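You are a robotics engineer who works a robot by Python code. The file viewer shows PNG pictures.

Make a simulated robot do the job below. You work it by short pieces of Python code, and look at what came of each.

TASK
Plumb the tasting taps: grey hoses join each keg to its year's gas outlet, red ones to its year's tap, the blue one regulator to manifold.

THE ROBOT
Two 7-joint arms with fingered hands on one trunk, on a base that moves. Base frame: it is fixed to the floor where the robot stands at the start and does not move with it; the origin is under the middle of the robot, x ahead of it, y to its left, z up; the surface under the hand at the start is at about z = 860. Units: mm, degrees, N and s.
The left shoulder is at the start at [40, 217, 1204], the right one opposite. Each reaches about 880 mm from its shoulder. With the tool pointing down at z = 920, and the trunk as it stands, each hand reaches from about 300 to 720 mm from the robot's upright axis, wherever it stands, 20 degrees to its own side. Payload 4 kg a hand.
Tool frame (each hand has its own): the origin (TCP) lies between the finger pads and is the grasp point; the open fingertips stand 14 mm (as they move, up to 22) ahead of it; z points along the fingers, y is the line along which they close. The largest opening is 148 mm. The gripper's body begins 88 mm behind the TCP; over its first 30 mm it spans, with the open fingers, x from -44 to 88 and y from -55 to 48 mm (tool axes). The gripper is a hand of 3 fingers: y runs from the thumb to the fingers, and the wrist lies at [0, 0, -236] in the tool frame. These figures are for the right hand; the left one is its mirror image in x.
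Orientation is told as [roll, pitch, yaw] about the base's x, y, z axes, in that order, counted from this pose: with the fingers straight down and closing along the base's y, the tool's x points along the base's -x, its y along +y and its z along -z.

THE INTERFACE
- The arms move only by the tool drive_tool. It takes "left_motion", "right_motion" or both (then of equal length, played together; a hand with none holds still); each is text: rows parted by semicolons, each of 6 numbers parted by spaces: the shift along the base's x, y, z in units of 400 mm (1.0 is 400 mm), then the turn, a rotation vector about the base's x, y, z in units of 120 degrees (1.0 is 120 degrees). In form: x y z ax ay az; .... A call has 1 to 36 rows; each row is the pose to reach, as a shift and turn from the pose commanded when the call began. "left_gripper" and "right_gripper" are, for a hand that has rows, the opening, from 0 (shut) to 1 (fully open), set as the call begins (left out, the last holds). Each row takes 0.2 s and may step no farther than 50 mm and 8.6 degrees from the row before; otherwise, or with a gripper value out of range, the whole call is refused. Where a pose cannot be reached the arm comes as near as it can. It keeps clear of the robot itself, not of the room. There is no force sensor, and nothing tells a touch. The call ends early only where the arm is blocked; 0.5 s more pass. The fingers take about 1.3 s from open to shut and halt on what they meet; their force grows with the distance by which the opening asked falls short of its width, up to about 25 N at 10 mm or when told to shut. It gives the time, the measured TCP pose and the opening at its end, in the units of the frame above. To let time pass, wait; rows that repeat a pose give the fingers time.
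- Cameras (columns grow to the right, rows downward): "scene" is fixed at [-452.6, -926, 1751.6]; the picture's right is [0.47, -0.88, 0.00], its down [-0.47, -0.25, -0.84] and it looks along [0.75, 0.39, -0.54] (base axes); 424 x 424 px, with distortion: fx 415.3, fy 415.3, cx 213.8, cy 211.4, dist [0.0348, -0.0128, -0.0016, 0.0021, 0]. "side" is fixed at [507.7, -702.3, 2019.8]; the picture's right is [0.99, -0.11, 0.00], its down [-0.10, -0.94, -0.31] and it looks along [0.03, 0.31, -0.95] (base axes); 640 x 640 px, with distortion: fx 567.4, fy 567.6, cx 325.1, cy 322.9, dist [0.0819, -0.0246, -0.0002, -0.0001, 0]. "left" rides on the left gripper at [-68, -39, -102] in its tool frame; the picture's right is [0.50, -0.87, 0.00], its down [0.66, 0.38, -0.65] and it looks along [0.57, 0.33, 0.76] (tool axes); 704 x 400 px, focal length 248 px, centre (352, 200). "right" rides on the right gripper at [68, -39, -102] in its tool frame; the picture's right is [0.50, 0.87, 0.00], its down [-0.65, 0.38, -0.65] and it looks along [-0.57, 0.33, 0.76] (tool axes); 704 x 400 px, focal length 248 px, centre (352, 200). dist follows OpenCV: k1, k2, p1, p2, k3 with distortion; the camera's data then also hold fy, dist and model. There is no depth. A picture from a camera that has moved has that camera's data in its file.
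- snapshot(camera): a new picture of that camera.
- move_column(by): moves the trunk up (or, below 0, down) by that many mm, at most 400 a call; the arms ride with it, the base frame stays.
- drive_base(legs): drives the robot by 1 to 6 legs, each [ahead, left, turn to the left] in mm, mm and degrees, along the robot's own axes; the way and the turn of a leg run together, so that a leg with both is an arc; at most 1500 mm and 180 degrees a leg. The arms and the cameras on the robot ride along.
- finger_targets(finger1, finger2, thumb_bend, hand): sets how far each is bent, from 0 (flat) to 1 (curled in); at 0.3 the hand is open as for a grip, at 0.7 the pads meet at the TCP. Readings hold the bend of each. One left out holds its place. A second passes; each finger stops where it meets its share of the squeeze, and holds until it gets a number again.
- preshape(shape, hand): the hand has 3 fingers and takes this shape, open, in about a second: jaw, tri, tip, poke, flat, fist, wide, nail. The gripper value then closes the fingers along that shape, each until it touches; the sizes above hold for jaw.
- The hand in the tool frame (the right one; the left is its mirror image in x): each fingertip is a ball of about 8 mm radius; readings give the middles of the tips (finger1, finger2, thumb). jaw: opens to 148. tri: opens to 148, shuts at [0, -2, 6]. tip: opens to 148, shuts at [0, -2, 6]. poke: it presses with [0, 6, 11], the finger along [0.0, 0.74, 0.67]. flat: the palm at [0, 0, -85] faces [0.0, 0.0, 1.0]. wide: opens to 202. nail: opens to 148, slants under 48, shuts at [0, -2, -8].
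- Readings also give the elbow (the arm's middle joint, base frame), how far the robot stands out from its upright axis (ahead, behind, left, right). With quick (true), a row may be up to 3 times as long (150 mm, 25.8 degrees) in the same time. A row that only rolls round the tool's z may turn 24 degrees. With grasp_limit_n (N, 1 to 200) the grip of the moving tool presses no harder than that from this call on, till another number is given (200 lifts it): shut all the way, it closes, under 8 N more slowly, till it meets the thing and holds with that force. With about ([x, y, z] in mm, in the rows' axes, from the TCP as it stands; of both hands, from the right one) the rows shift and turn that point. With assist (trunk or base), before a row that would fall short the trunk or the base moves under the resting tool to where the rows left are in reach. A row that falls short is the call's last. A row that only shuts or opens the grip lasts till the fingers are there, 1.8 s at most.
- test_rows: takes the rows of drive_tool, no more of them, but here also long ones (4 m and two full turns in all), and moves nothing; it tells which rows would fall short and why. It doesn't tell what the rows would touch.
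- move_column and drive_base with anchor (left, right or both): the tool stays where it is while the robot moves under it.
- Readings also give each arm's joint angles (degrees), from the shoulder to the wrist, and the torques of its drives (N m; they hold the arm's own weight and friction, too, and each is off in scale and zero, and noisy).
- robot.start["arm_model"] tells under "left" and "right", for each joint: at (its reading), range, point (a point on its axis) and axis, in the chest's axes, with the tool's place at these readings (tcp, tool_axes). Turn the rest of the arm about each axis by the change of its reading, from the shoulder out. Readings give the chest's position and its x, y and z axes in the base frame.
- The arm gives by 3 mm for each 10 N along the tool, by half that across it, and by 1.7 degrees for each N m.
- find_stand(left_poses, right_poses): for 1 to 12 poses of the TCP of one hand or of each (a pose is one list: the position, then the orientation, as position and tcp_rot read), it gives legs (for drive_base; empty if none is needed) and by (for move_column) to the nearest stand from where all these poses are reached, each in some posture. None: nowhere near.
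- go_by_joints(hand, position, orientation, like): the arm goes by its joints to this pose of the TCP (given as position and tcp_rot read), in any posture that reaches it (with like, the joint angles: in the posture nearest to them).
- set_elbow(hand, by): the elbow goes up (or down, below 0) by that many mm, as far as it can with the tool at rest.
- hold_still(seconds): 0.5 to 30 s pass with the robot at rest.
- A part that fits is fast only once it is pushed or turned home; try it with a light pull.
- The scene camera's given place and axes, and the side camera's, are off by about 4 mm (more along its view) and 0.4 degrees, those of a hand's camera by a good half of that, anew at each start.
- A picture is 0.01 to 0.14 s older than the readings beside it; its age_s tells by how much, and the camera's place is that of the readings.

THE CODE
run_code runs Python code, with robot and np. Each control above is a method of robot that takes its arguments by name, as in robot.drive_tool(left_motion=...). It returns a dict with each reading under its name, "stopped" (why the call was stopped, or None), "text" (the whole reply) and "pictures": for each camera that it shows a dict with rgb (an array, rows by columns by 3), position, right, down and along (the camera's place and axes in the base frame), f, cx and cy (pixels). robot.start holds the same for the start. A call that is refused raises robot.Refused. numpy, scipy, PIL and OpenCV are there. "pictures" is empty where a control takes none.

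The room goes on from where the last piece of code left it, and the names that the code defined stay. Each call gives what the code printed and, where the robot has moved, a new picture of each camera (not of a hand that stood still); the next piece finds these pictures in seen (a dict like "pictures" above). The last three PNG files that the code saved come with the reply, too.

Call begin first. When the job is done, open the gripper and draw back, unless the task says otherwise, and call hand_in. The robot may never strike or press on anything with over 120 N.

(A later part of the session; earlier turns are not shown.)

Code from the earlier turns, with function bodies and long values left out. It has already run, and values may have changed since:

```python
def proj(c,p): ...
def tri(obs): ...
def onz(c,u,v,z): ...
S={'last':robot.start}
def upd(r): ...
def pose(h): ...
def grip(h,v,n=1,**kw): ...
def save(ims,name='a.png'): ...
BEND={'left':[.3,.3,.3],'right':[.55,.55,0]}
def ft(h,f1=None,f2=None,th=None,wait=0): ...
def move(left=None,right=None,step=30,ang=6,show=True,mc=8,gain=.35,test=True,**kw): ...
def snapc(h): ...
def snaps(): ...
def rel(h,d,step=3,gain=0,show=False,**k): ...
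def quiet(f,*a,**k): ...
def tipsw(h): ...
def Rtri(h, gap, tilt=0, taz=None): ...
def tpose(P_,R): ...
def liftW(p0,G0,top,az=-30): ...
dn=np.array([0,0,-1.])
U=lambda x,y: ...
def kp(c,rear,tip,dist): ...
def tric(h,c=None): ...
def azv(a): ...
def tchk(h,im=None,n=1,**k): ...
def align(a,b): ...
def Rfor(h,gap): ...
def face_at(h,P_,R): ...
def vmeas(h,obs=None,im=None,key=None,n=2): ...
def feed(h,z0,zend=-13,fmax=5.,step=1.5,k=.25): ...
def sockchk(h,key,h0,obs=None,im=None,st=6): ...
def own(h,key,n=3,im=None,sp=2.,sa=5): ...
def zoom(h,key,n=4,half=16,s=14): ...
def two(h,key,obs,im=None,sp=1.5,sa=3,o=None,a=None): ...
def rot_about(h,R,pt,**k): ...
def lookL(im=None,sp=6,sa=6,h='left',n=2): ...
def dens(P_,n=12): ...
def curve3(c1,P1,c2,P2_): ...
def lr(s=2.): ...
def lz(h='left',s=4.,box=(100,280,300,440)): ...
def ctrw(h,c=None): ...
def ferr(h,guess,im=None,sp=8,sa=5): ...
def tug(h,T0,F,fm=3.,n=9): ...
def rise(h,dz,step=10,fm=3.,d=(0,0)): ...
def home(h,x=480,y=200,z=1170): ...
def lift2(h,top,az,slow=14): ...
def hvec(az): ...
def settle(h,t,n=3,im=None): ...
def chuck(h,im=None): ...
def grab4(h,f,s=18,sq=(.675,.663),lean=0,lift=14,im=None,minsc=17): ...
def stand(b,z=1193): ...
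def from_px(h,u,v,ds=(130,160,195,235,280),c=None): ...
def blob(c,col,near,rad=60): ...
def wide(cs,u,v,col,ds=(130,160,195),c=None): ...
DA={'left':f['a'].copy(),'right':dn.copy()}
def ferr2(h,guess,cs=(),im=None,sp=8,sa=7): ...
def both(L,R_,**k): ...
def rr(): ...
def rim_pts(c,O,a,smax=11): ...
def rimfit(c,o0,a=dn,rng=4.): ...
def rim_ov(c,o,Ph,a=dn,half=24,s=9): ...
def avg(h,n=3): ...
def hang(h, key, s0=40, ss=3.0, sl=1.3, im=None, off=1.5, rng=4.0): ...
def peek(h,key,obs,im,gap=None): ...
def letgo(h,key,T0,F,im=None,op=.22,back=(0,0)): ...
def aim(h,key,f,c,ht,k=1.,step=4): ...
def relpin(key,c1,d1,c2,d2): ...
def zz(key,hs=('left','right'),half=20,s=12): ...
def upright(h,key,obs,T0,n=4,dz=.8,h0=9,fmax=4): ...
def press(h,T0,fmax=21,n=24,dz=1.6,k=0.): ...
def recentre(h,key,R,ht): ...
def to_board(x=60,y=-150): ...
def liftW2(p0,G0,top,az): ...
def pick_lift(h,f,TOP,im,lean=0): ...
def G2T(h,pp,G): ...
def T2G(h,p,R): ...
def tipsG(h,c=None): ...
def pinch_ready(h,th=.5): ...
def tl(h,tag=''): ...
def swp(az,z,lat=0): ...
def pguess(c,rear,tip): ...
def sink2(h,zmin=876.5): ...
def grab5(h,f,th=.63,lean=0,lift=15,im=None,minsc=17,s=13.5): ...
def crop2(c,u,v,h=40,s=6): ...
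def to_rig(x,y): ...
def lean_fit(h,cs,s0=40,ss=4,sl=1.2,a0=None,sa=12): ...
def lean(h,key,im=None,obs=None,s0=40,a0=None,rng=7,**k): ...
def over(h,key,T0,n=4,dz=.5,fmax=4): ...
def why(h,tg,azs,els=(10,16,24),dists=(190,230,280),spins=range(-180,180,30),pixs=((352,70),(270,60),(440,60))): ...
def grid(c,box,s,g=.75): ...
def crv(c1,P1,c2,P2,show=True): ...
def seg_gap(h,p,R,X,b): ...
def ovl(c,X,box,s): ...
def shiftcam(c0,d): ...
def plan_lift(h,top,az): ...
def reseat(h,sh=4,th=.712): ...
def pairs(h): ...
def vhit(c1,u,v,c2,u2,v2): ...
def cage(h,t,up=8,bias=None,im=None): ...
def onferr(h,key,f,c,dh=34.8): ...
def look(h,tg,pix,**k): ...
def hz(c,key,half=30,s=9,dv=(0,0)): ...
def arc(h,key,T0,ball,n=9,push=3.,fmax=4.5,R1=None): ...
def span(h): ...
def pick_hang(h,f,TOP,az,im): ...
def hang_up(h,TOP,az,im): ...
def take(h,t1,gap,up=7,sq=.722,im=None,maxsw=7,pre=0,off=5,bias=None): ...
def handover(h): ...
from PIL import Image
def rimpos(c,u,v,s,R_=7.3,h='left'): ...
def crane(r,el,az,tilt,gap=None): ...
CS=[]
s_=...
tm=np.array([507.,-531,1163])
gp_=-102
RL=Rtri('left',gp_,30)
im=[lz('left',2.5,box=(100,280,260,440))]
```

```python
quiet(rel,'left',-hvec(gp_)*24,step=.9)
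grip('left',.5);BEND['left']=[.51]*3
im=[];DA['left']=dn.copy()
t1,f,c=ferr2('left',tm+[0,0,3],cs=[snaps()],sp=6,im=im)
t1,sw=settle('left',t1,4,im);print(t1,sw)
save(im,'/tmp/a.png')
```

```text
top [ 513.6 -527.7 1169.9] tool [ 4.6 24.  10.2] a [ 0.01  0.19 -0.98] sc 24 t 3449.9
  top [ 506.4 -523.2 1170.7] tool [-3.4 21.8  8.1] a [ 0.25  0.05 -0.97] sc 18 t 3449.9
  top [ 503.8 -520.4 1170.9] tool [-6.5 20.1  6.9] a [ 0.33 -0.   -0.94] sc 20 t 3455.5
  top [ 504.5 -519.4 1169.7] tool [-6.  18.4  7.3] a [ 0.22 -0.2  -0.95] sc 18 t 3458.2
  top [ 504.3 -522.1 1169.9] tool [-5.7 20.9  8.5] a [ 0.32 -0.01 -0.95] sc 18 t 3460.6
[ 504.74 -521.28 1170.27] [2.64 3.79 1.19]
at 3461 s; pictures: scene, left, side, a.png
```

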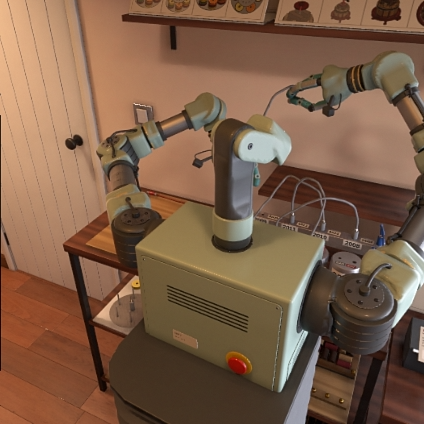

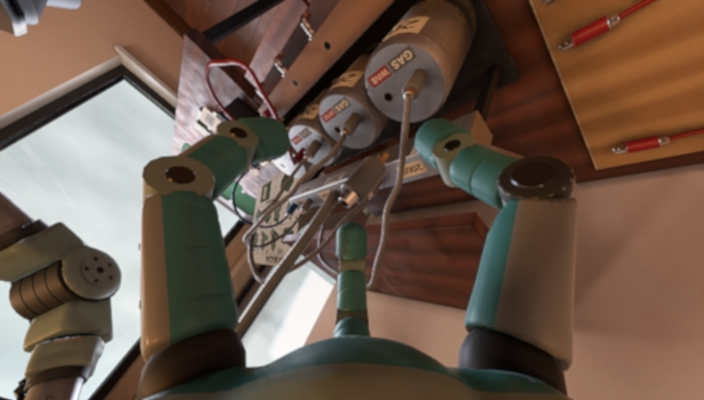

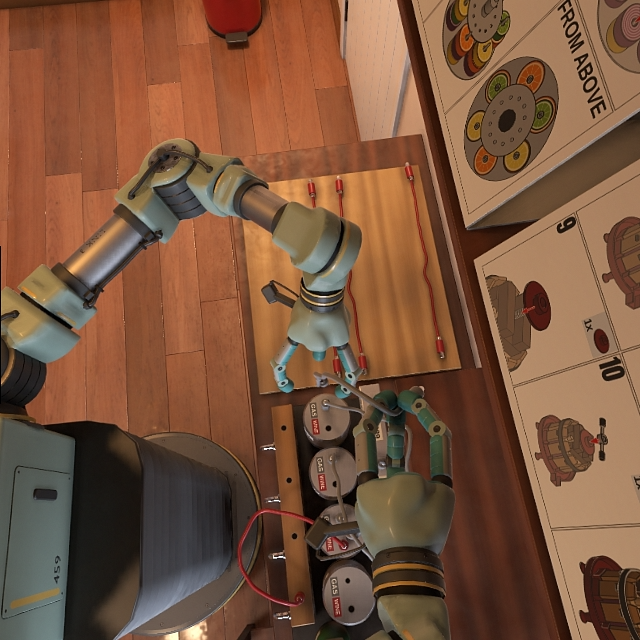

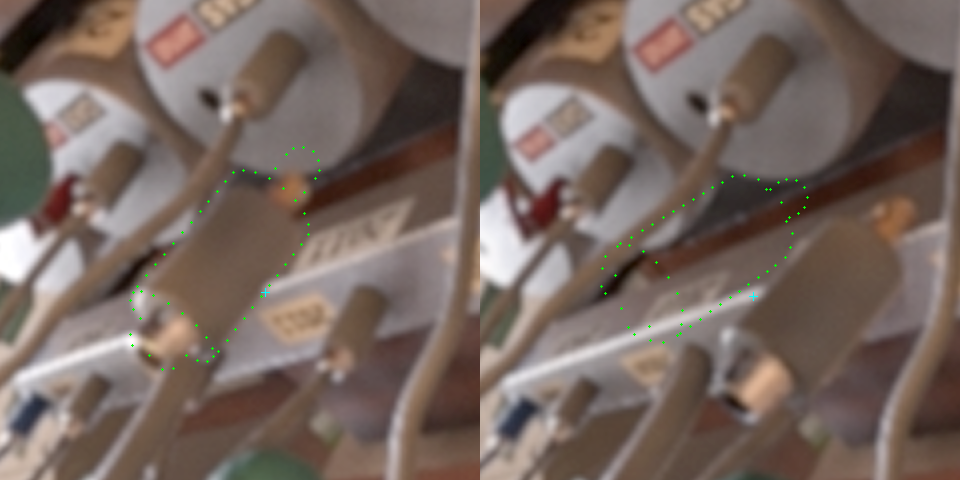

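```python
im=[];im2=[];CS=[]
for i in range(6):
    upd(robot.hold_still(seconds=.7));c=snapc('left');s_=snaps();CS.append((c,s_));im.append(grid(c,(150,225,305,380),3,g=.7));im2.append(grid(s_,(370,407,300,337),6,g=.8))
a=np.hstack(im);b=np.hstack(im2);Image.fromarray(np.vstack([a[:,:b.shape[1]],b])).save('/tmp/a.png')
```

```text
at 3469 s; pictures: scene, side, a.png
```

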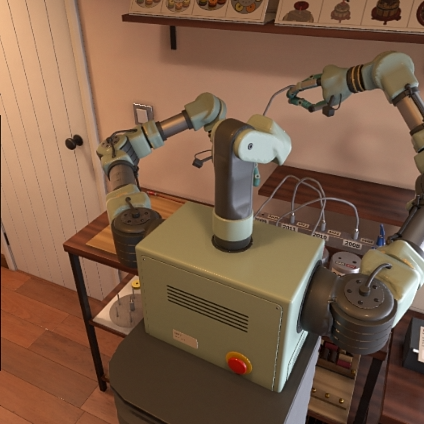

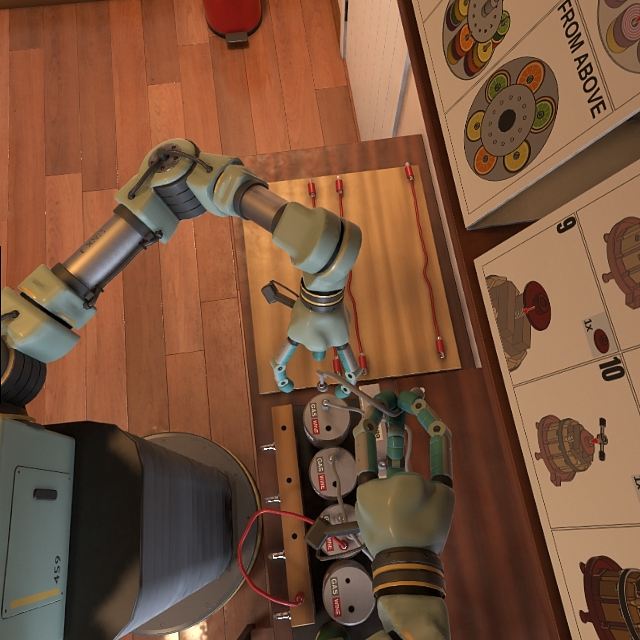

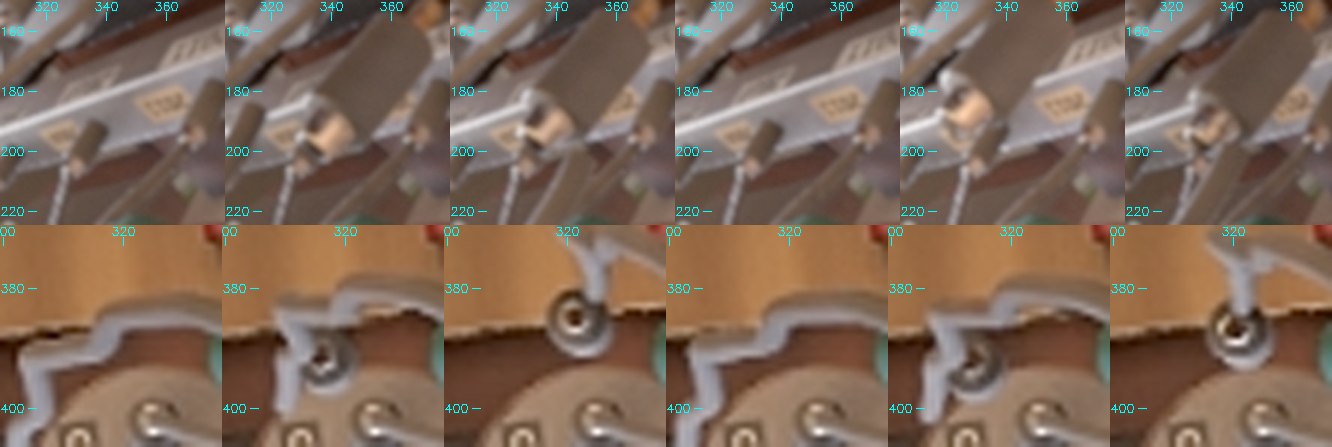

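```python
tm=np.array([508.,-530,1170])
move(left=tpose(tm+[0,0,10]-hvec(gp_)*55,RL),step=8,ang=5,show=False)
ft('left',.695,.695,.70)
move(left=tpose(tm+[0,0,10]+hvec(gp_)*6,RL),step=4,ang=5,show=False)
upd(robot.hold_still(seconds=2))
im=[lz('left',3,box=(110,250,290,420)),grid(snaps(),(380,425,290,335),9,g=.8)]
save(im,'/tmp/a.png')
```

```text
[[-8, 5, 6], [9, 5, 6], [0, -8, 6]]
at 3481 s; pictures: scene, left, side, a.png
```

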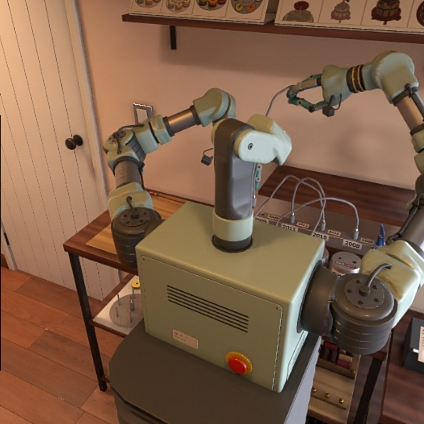

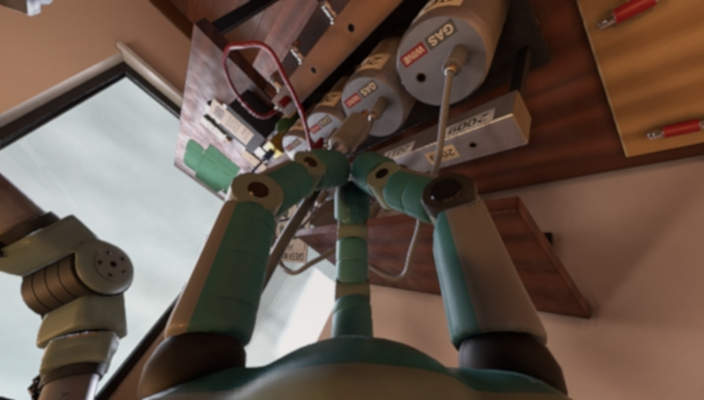

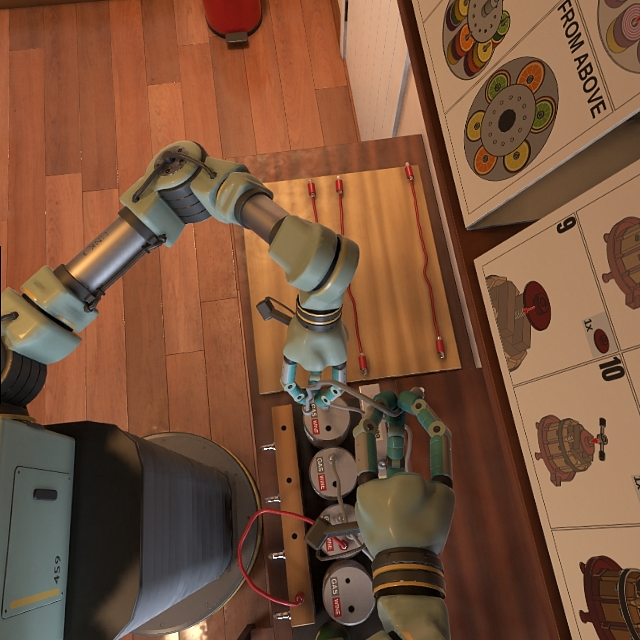

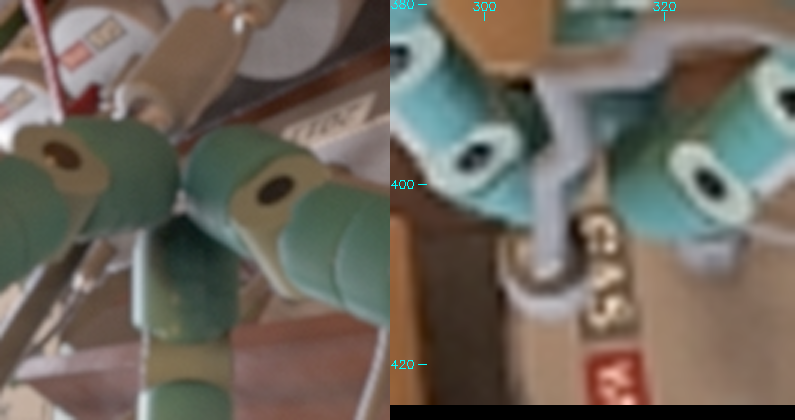

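```python
quiet(rel,'left',[-9,2,0],step=2)
upd(robot.hold_still(seconds=1))
c=snapc('left');s_=snaps()
im=[grid(c,(110,230,300,400),4,g=.7),grid(s_,(380,425,285,330),10,g=.8)]
DA['left']=dn.copy()
t1,f,c=ferr2('left',ctrw('left')+hvec(gp_)*10+[0,0,-10],cs=[s_],sp=4,sa=4,im=im);print(t1-ctrw('left'))
save(im,'/tmp/a.png')
```

```text
top [ 493.6 -547.6 1167.5] tool [-1.9  5.8 23.9] a [ 0.05  0.09 -0.99] sc 24 t 3483.7
[ -4.44 -13.11 -12.55]
at 3484 s; pictures: scene, left, side, a.png
```

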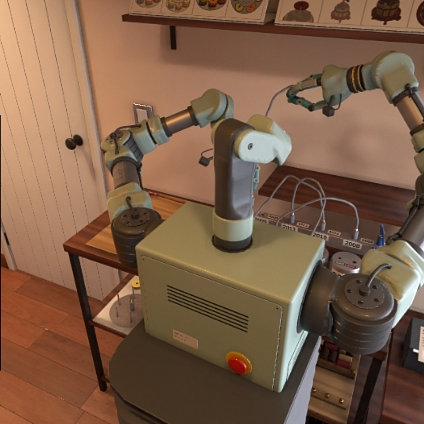

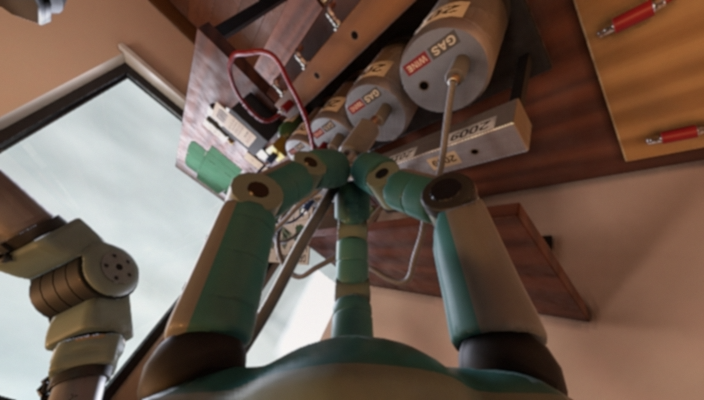

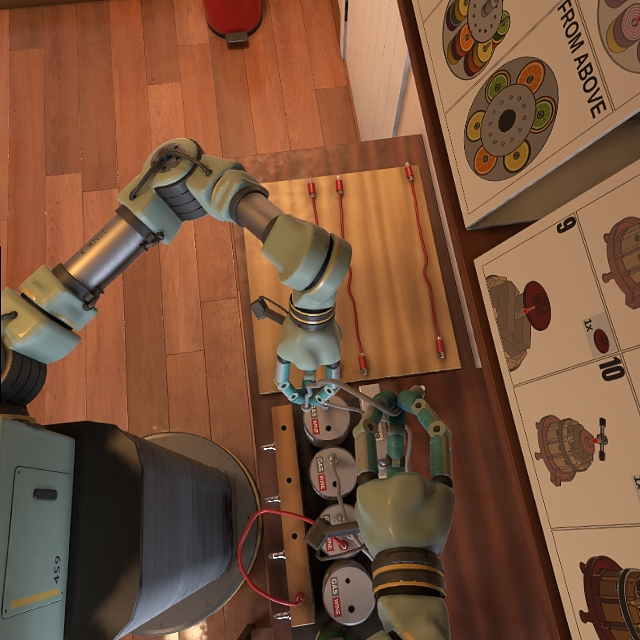

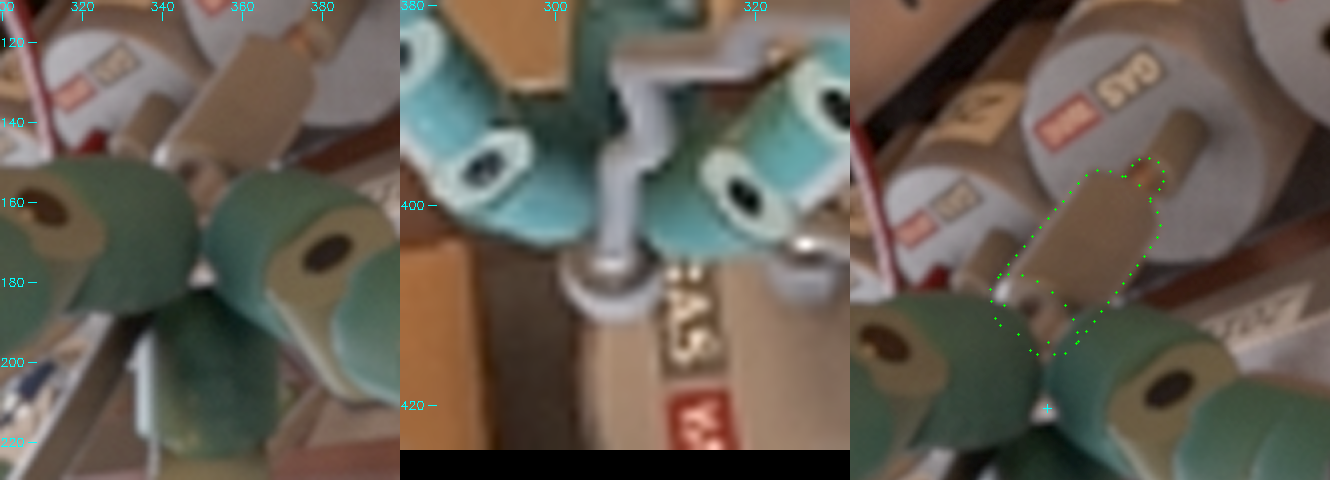

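```python
quiet(rel,'left',[1,-2,-5],step=2)
ft('left',.66,.66,None);upd(robot.hold_still(seconds=1.5))
c=snapc('left');s_=snaps()
im=[grid(c,(110,230,300,400),4,g=.7),grid(s_,(380,425,285,330),10,g=.8)]
save(im,'/tmp/a.png');print(c['tips'])
```

```text
[[-12.3   7.1   5.2]
 [ 13.4   7.8   6.2]
 [ -0.2  -7.9   6. ]]
at 3488 s; pictures: scene, left, side, a.png
```

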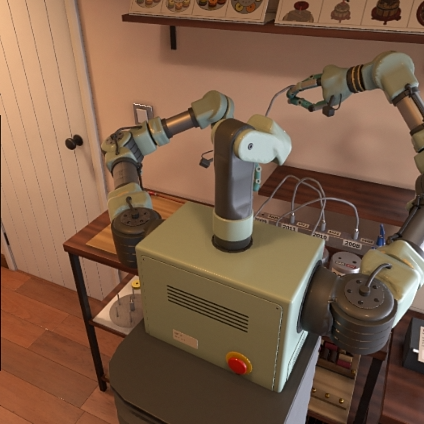

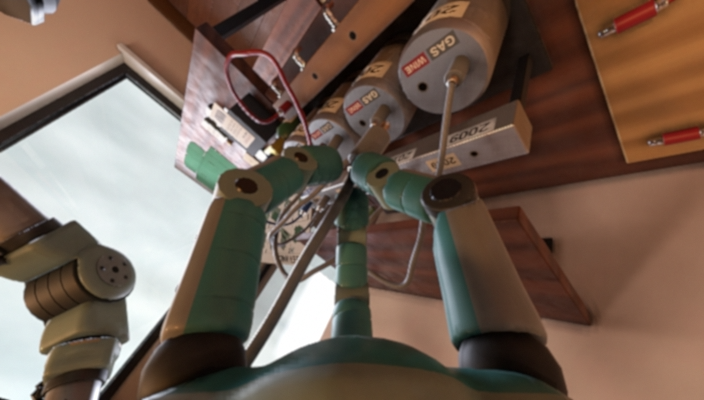

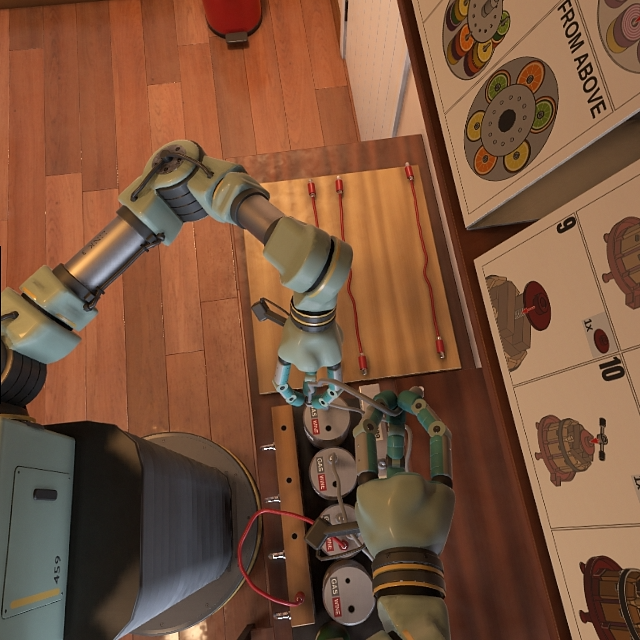

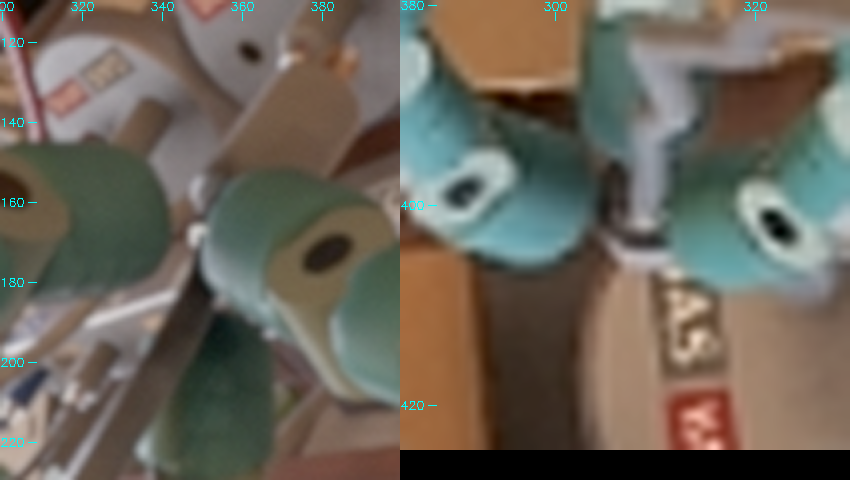

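```python
quiet(rel,'left',hvec(gp_)*5,step=1.5);upd(robot.hold_still(seconds=1))
s_=snaps();im=[];DA['left']=dn.copy()
t1,f,c=ferr2('left',ctrw('left')+hvec(gp_)*4+[0,0,-8],cs=[s_],sp=3,sa=4,im=im);print(t1-ctrw('left'))
R=pose('left')[1];v=R.T@(t1-ctrw('left'));a=R.T@f['a'];print('hose at tips plane',v-a*v[2]/a[2])
im.append(grid(s_,(380,425,285,330),10,g=.8))
save(im,'/tmp/a.png')
```

```text
top [ 500.1 -548.4 1168.5] tool [ 3.3  2.2 14.8] a [-0.02  0.17 -0.99] sc 21 t 3490.3
[ 1.67 -6.83 -6.95]
hose at tips plane [3.68 9.51 0.  ]
at 3490 s; pictures: scene, left, side, a.png
```

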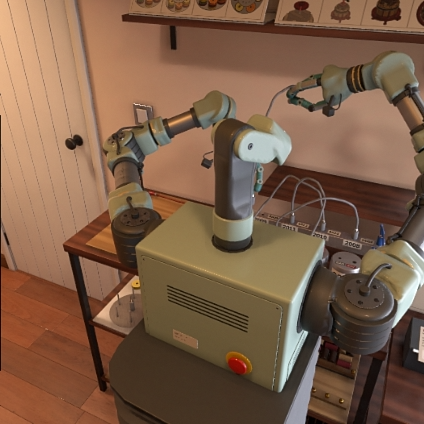

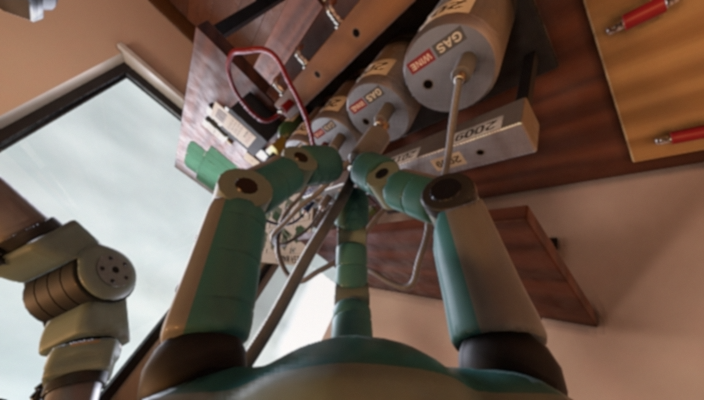

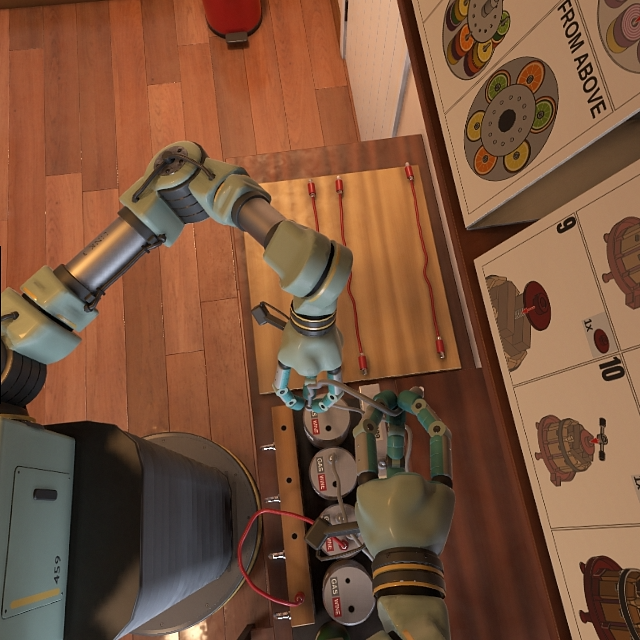

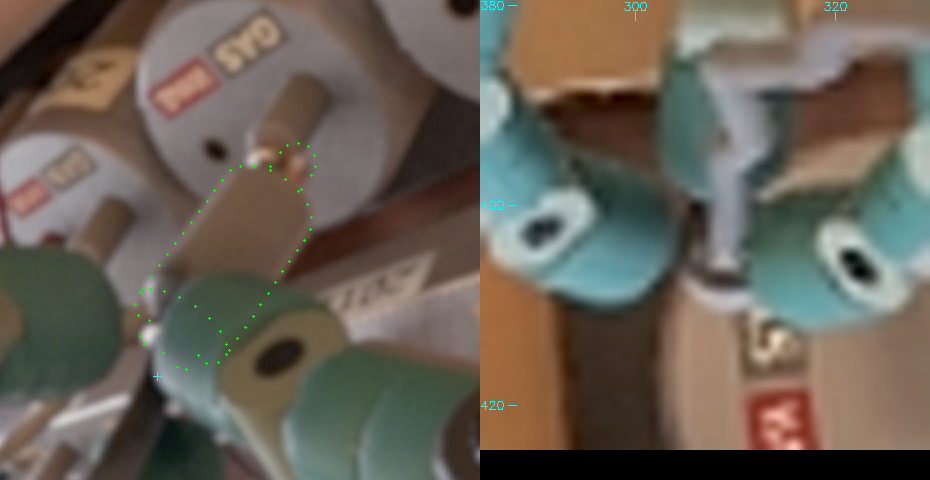

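```python
ft('left',.652,.652,.668);upd(robot.hold_still(seconds=1.5))
im=[grid(snapc('left'),(110,230,300,400),3,g=.7),grid(snaps(),(385,425,285,330),8,g=.8)]
ft('left',.722,.722,None);print(S['last']['left_fingertips'])
ft('left',None,None,.712);print(S['last']['left_fingertips'],pairs('left'));BEND['left']=[.68]*3
im+=[grid(snapc('left'),(110,230,300,400),3,g=.7),grid(snaps(),(385,425,285,330),8,g=.8)]
save(im,'/tmp/a.png')
```

```text
[[-6.1, 2.3, 5.1], [6.6, 4.3, 5.4], [-0.6, -15.7, 5.4]]
[[-6.1, 2.3, 5.1], [6.7, 6.4, 4.9], [-0.2, -10.4, 7.2]] [13.4, 14.2, 18.3]
at 3496 s; pictures: scene, left, side, a.png
```

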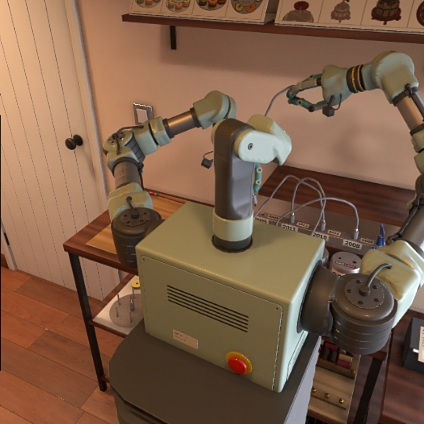

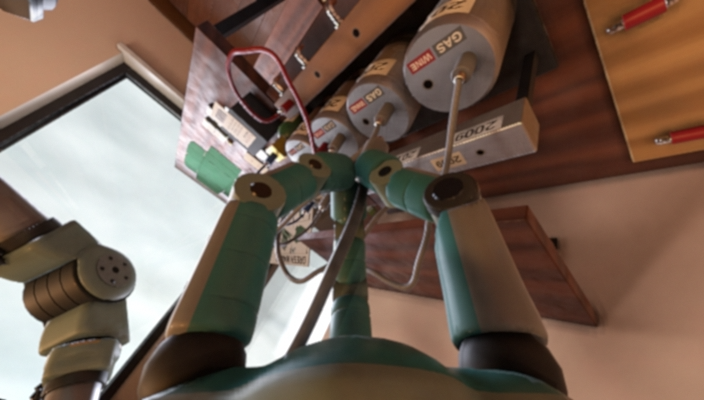

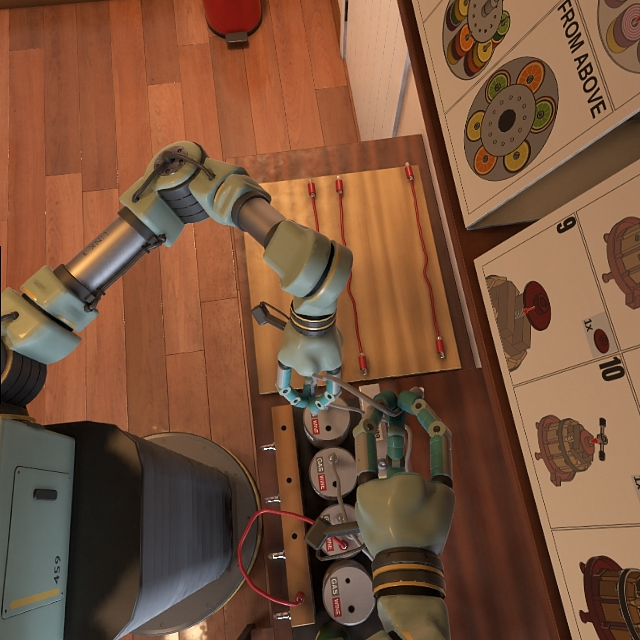

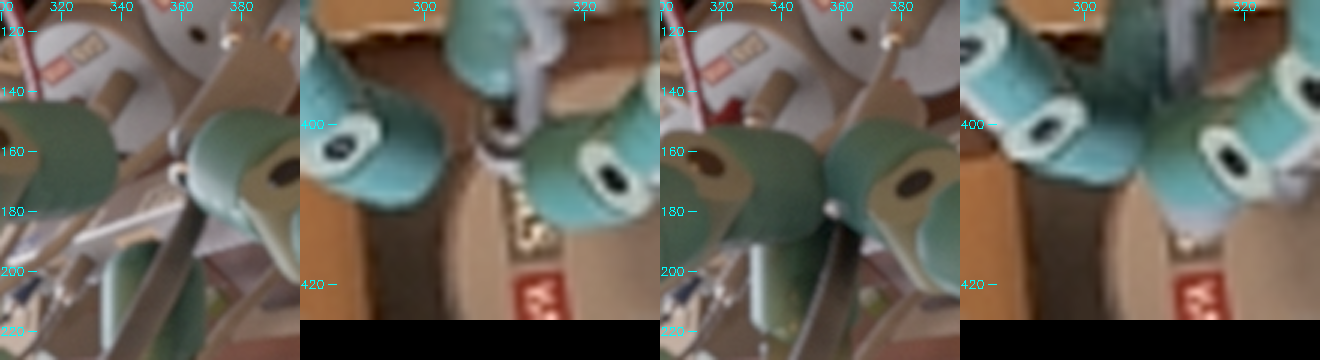

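```python
quiet(rel,'left',hvec(-12)*11-hvec(gp_)*7,step=2)
ft('left',.675,.675,.675);upd(robot.hold_still(seconds=1))
im=[grid(snapc('left'),(110,230,300,400),3,g=.7),grid(snaps(),(380,420,292,337),8,g=.8)];print(S['last']['left_fingertips'])
save(im,'/tmp/a.png')
```

```text
[[-11.7, 6.8, 5.6], [12.0, 6.5, 5.7], [-0.4, -12.9, 5.8]]
at 3501 s; pictures: scene, left, side, a.png
```

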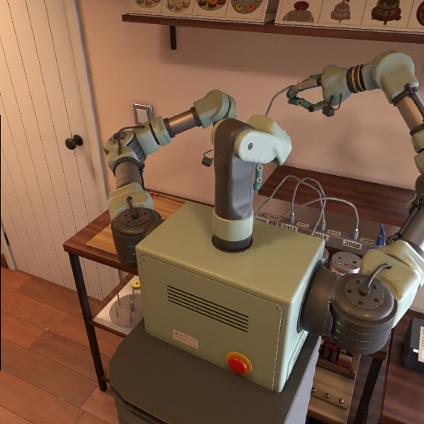

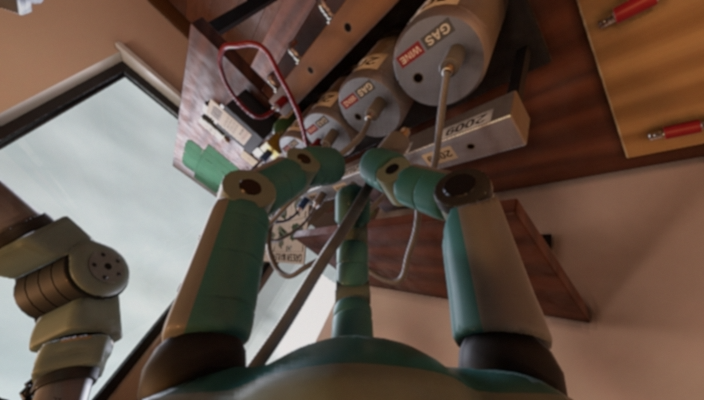

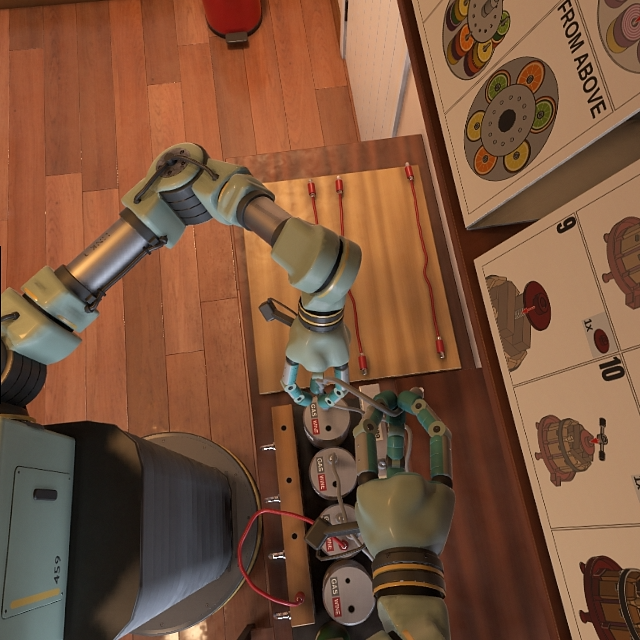

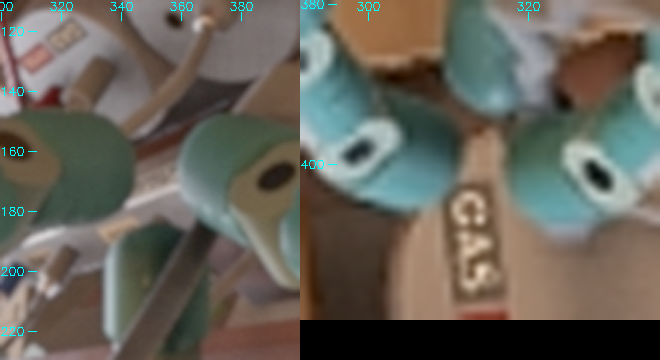

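```python
im=[];im2=[]
for i in range(3):
    upd(robot.hold_still(seconds=.7));c=snapc('left');s_=snaps();im.append(grid(c,(110,230,320,440),3,g=.7));im2.append(grid(s_,(370,410,300,345),8,g=.8))
a=np.hstack(im);b=np.hstack(im2);Image.fromarray(np.vstack([a[:,:b.shape[1]],b])).save('/tmp/a.png')
print(ctrw('left'),tipsw('left'),onz(s_,322,391,1168))
```

```text
[ 510.17 -536.62 1174.7 ] [[ 497.56 -539.79 1178.46]
 [ 520.79 -544.47 1178.18]
 [ 512.1  -525.5  1168.44]] [ 520.56 -527.8  1168.  ]
at 3504 s; pictures: scene, side, a.png
```

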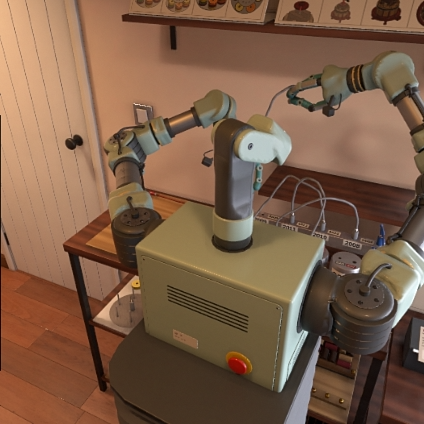

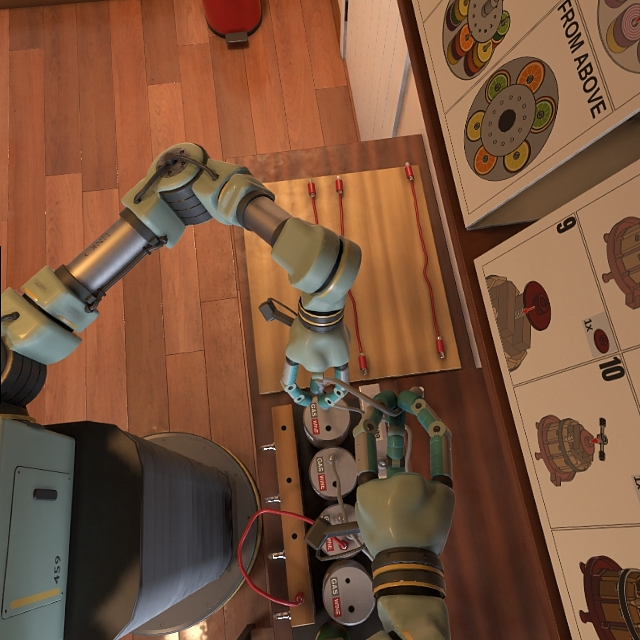

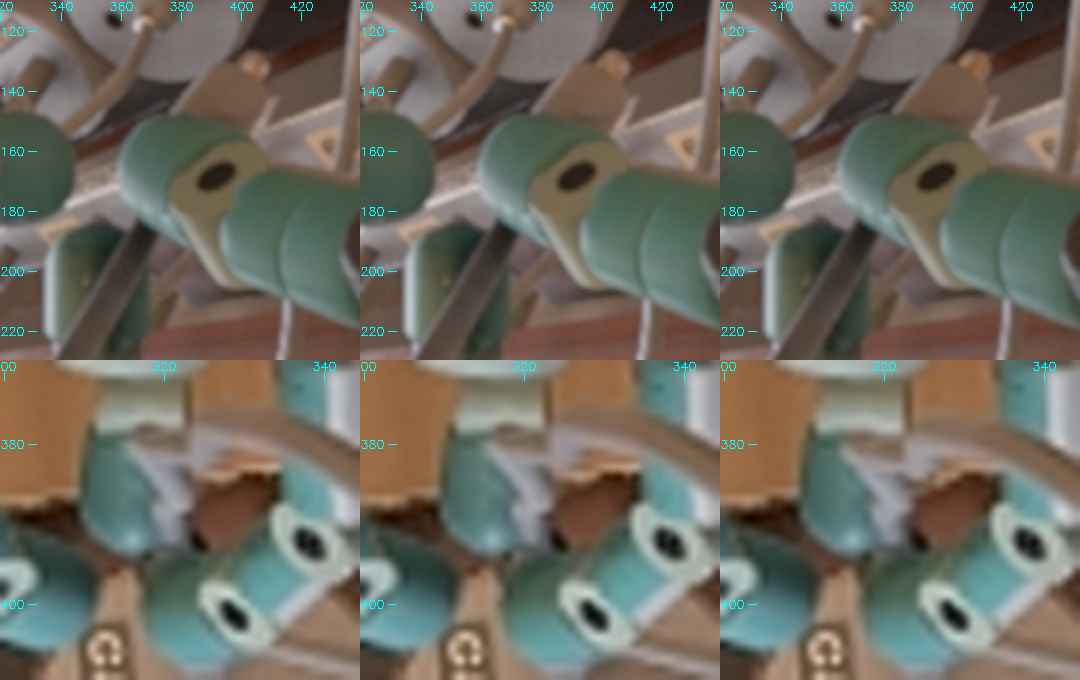

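```python
ft('left',.66,.60,.66)
quiet(rel,'left',[0,9,2],step=1.5);quiet(rel,'left',[8,0,0],step=1.5);upd(robot.hold_still(seconds=1))
im=[];im2=[]
for i in range(3):
    upd(robot.hold_still(seconds=.7));c=snapc('left');s_=snaps();im.append(grid(c,(110,230,300,420),3,g=.7));im2.append(grid(s_,(370,410,300,345),8,g=.8))
a=np.hstack(im);b=np.hstack(im2);Image.fromarray(np.vstack([a[:,:b.shape[1]],b])).save('/tmp/a.png')
print(ctrw('left'),tipsw('left'))
```

```text
[ 517.17 -526.92 1176.1 ] [[ 502.72 -530.49 1180.08]
 [ 537.08 -542.97 1182.24]
 [ 519.47 -514.13 1169.21]]
at 3513 s; pictures: scene, left, side, a.png
```

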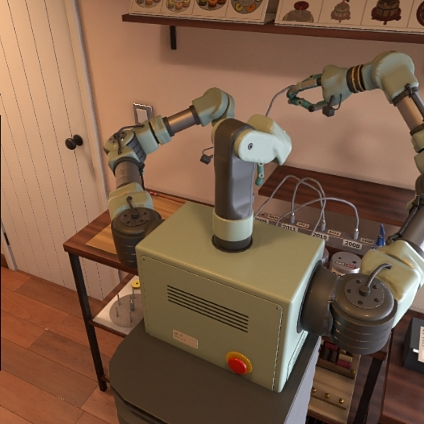

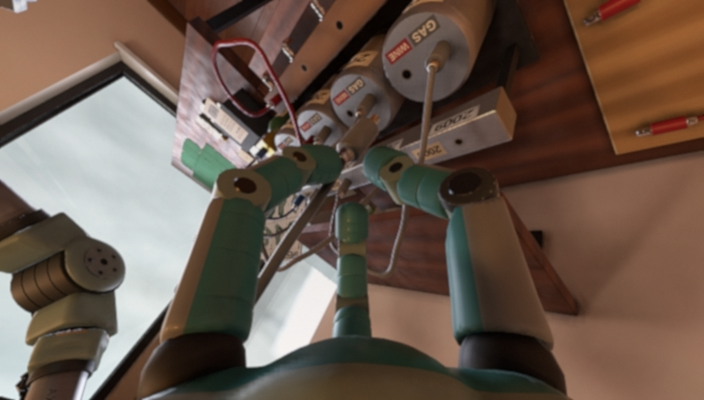

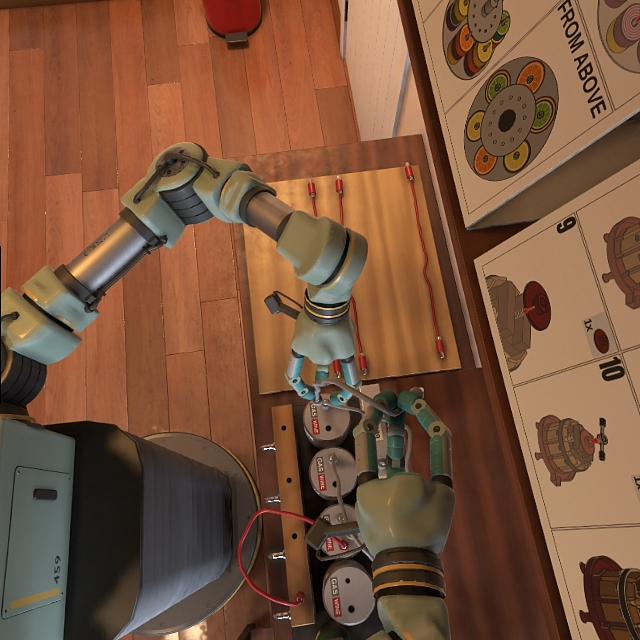

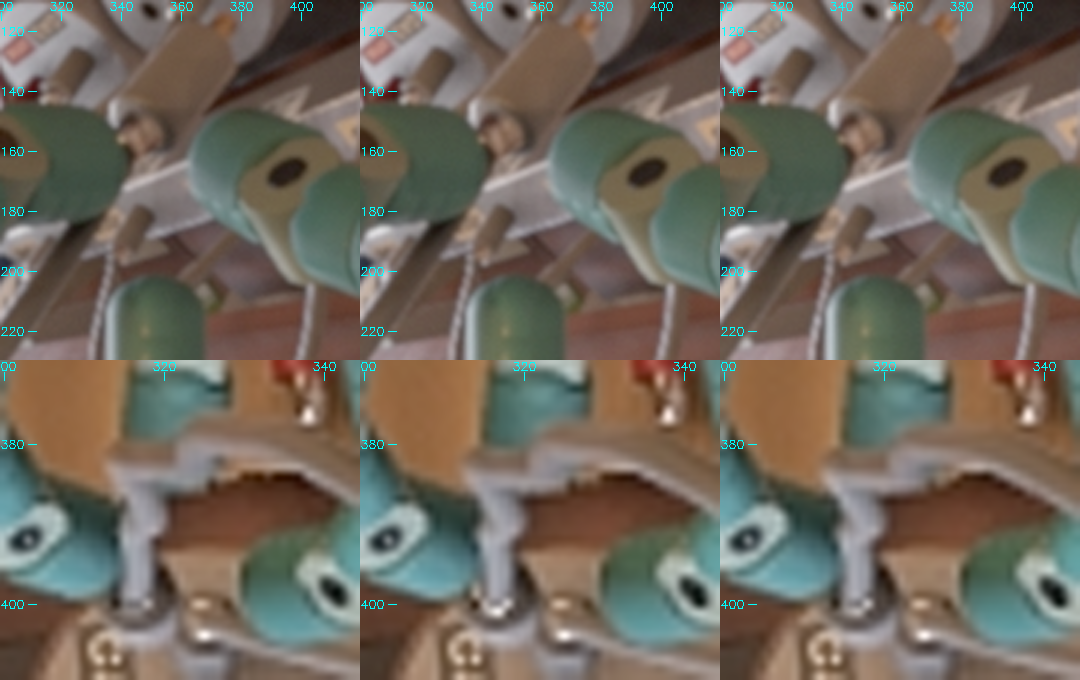

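```python
quiet(rel,'left',[-6,-11,-1],step=1.2);upd(robot.hold_still(seconds=1))
im=[];im2=[]
for i in range(2):
    upd(robot.hold_still(seconds=.7));c=snapc('left');s_=snaps();im.append(grid(c,(110,230,300,420),3,g=.7));im2.append(grid(s_,(375,415,295,340),8,g=.8))
a=np.hstack(im);b=np.hstack(im2);Image.fromarray(np.vstack([a[:,:b.shape[1]],b])).save('/tmp/a.png')
print(ctrw('left'),tipsw('left'),[proj(s_,t) for t in tipsw('left')])
```

```text
[ 512.67 -538.22 1175.5 ] [[ 498.22 -541.79 1179.48]
 [ 532.58 -554.27 1181.64]
 [ 514.97 -525.43 1168.61]] [array([308.07, 400.19]), array([331.8 , 405.87]), array([318.22, 389.79])]
at 3518 s; pictures: scene, left, side, a.png
```

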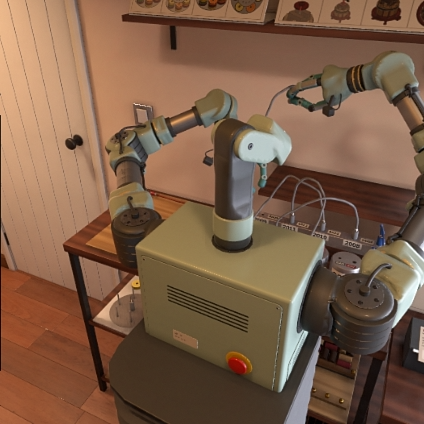

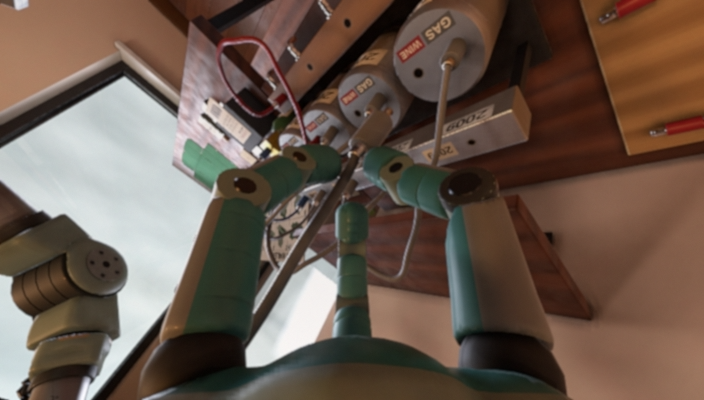

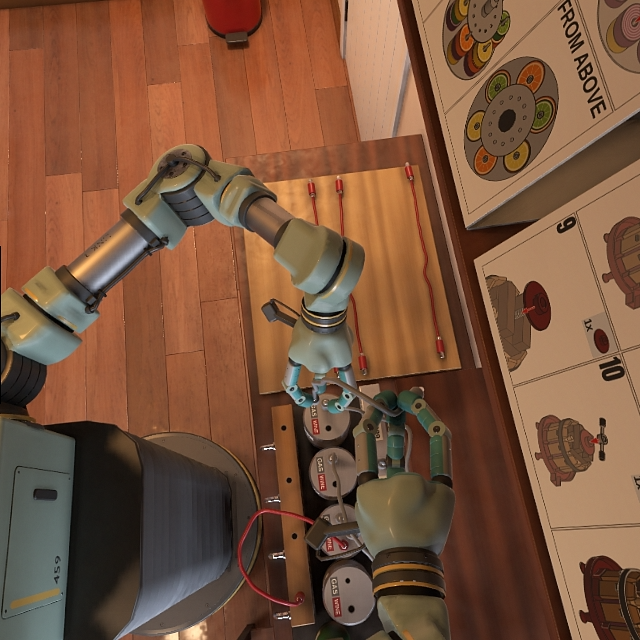

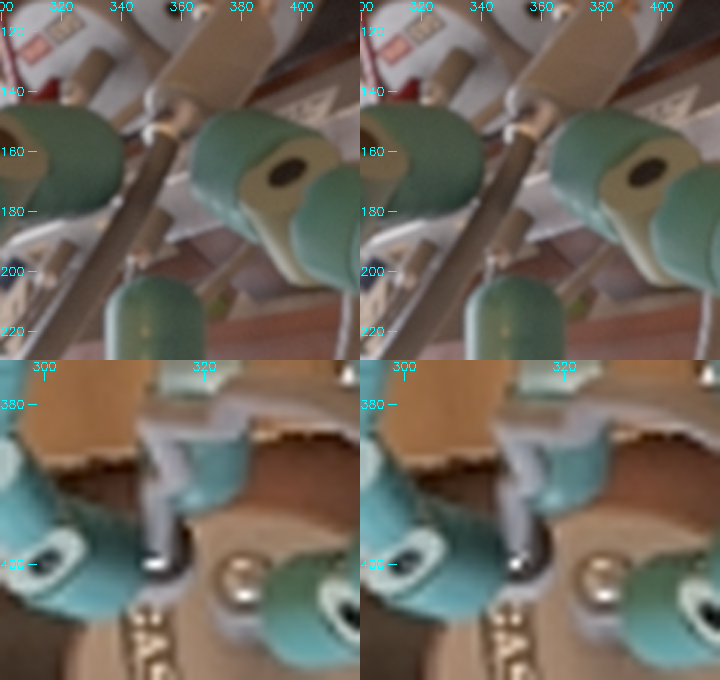

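```python
quiet(rel,'left',[-6,3,-1],step=1.2)
ft('left',.68,None,.68);ft('left',.697,None,.692)
c=snapc('left');s_=snaps();im=[grid(c,(110,230,300,420),3,g=.7),grid(s_,(375,415,295,340),8,g=.8)]
save(im,'/tmp/a.png')
print(ctrw('left'),[proj(s_,t) for t in tipsw('left')])
```

```text
[ 505.67 -534.82 1176.2 ] [array([306.07, 397.17]), array([326.9 , 403.97]), array([312.99, 390.65])]
at 3524 s; pictures: scene, left, side, a.png
```

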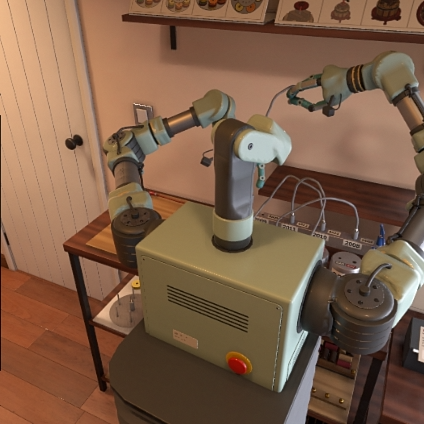

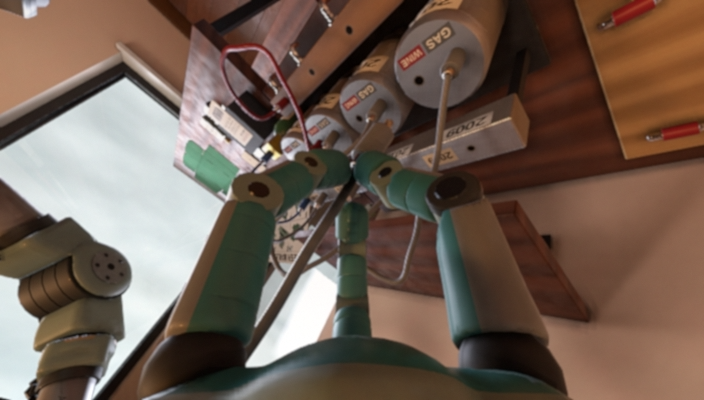

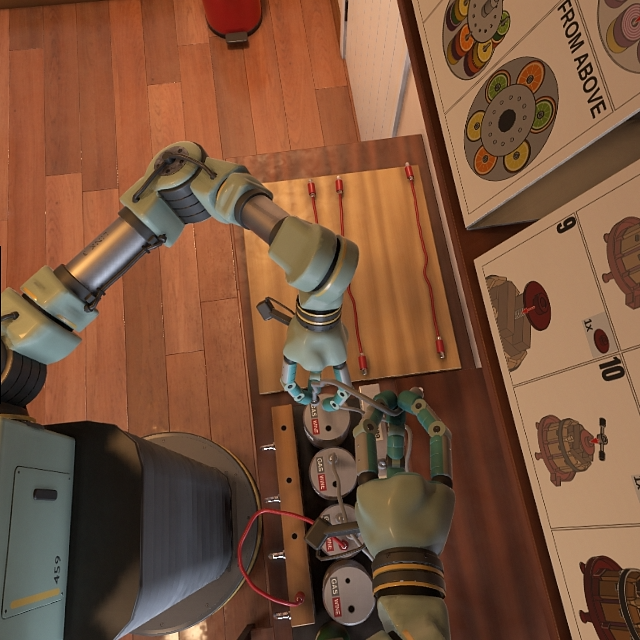

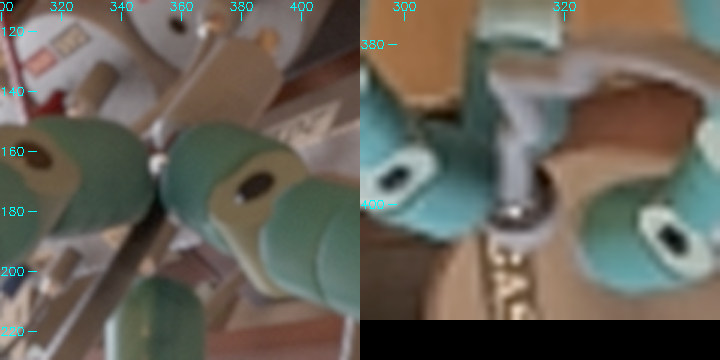

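```python
ft('left',None,.66,None);ft('left',.722,.722,None);ft('left',None,None,.71);BEND['left']=[.68]*3
print(pairs('left'),S['last']['left_fingertips'])
c=snapc('left');s_=snaps();im=[grid(c,(110,230,300,420),3,g=.7),grid(s_,(375,415,295,340),8,g=.8)]
save(im,'/tmp/a.png')
```

```text
[19.6, 15.8, 17.8] [[-9.9, 2.9, 6.0], [9.6, 4.6, 5.7], [-0.7, -9.9, 6.8]]
at 3526 s; pictures: scene, side, a.png
```

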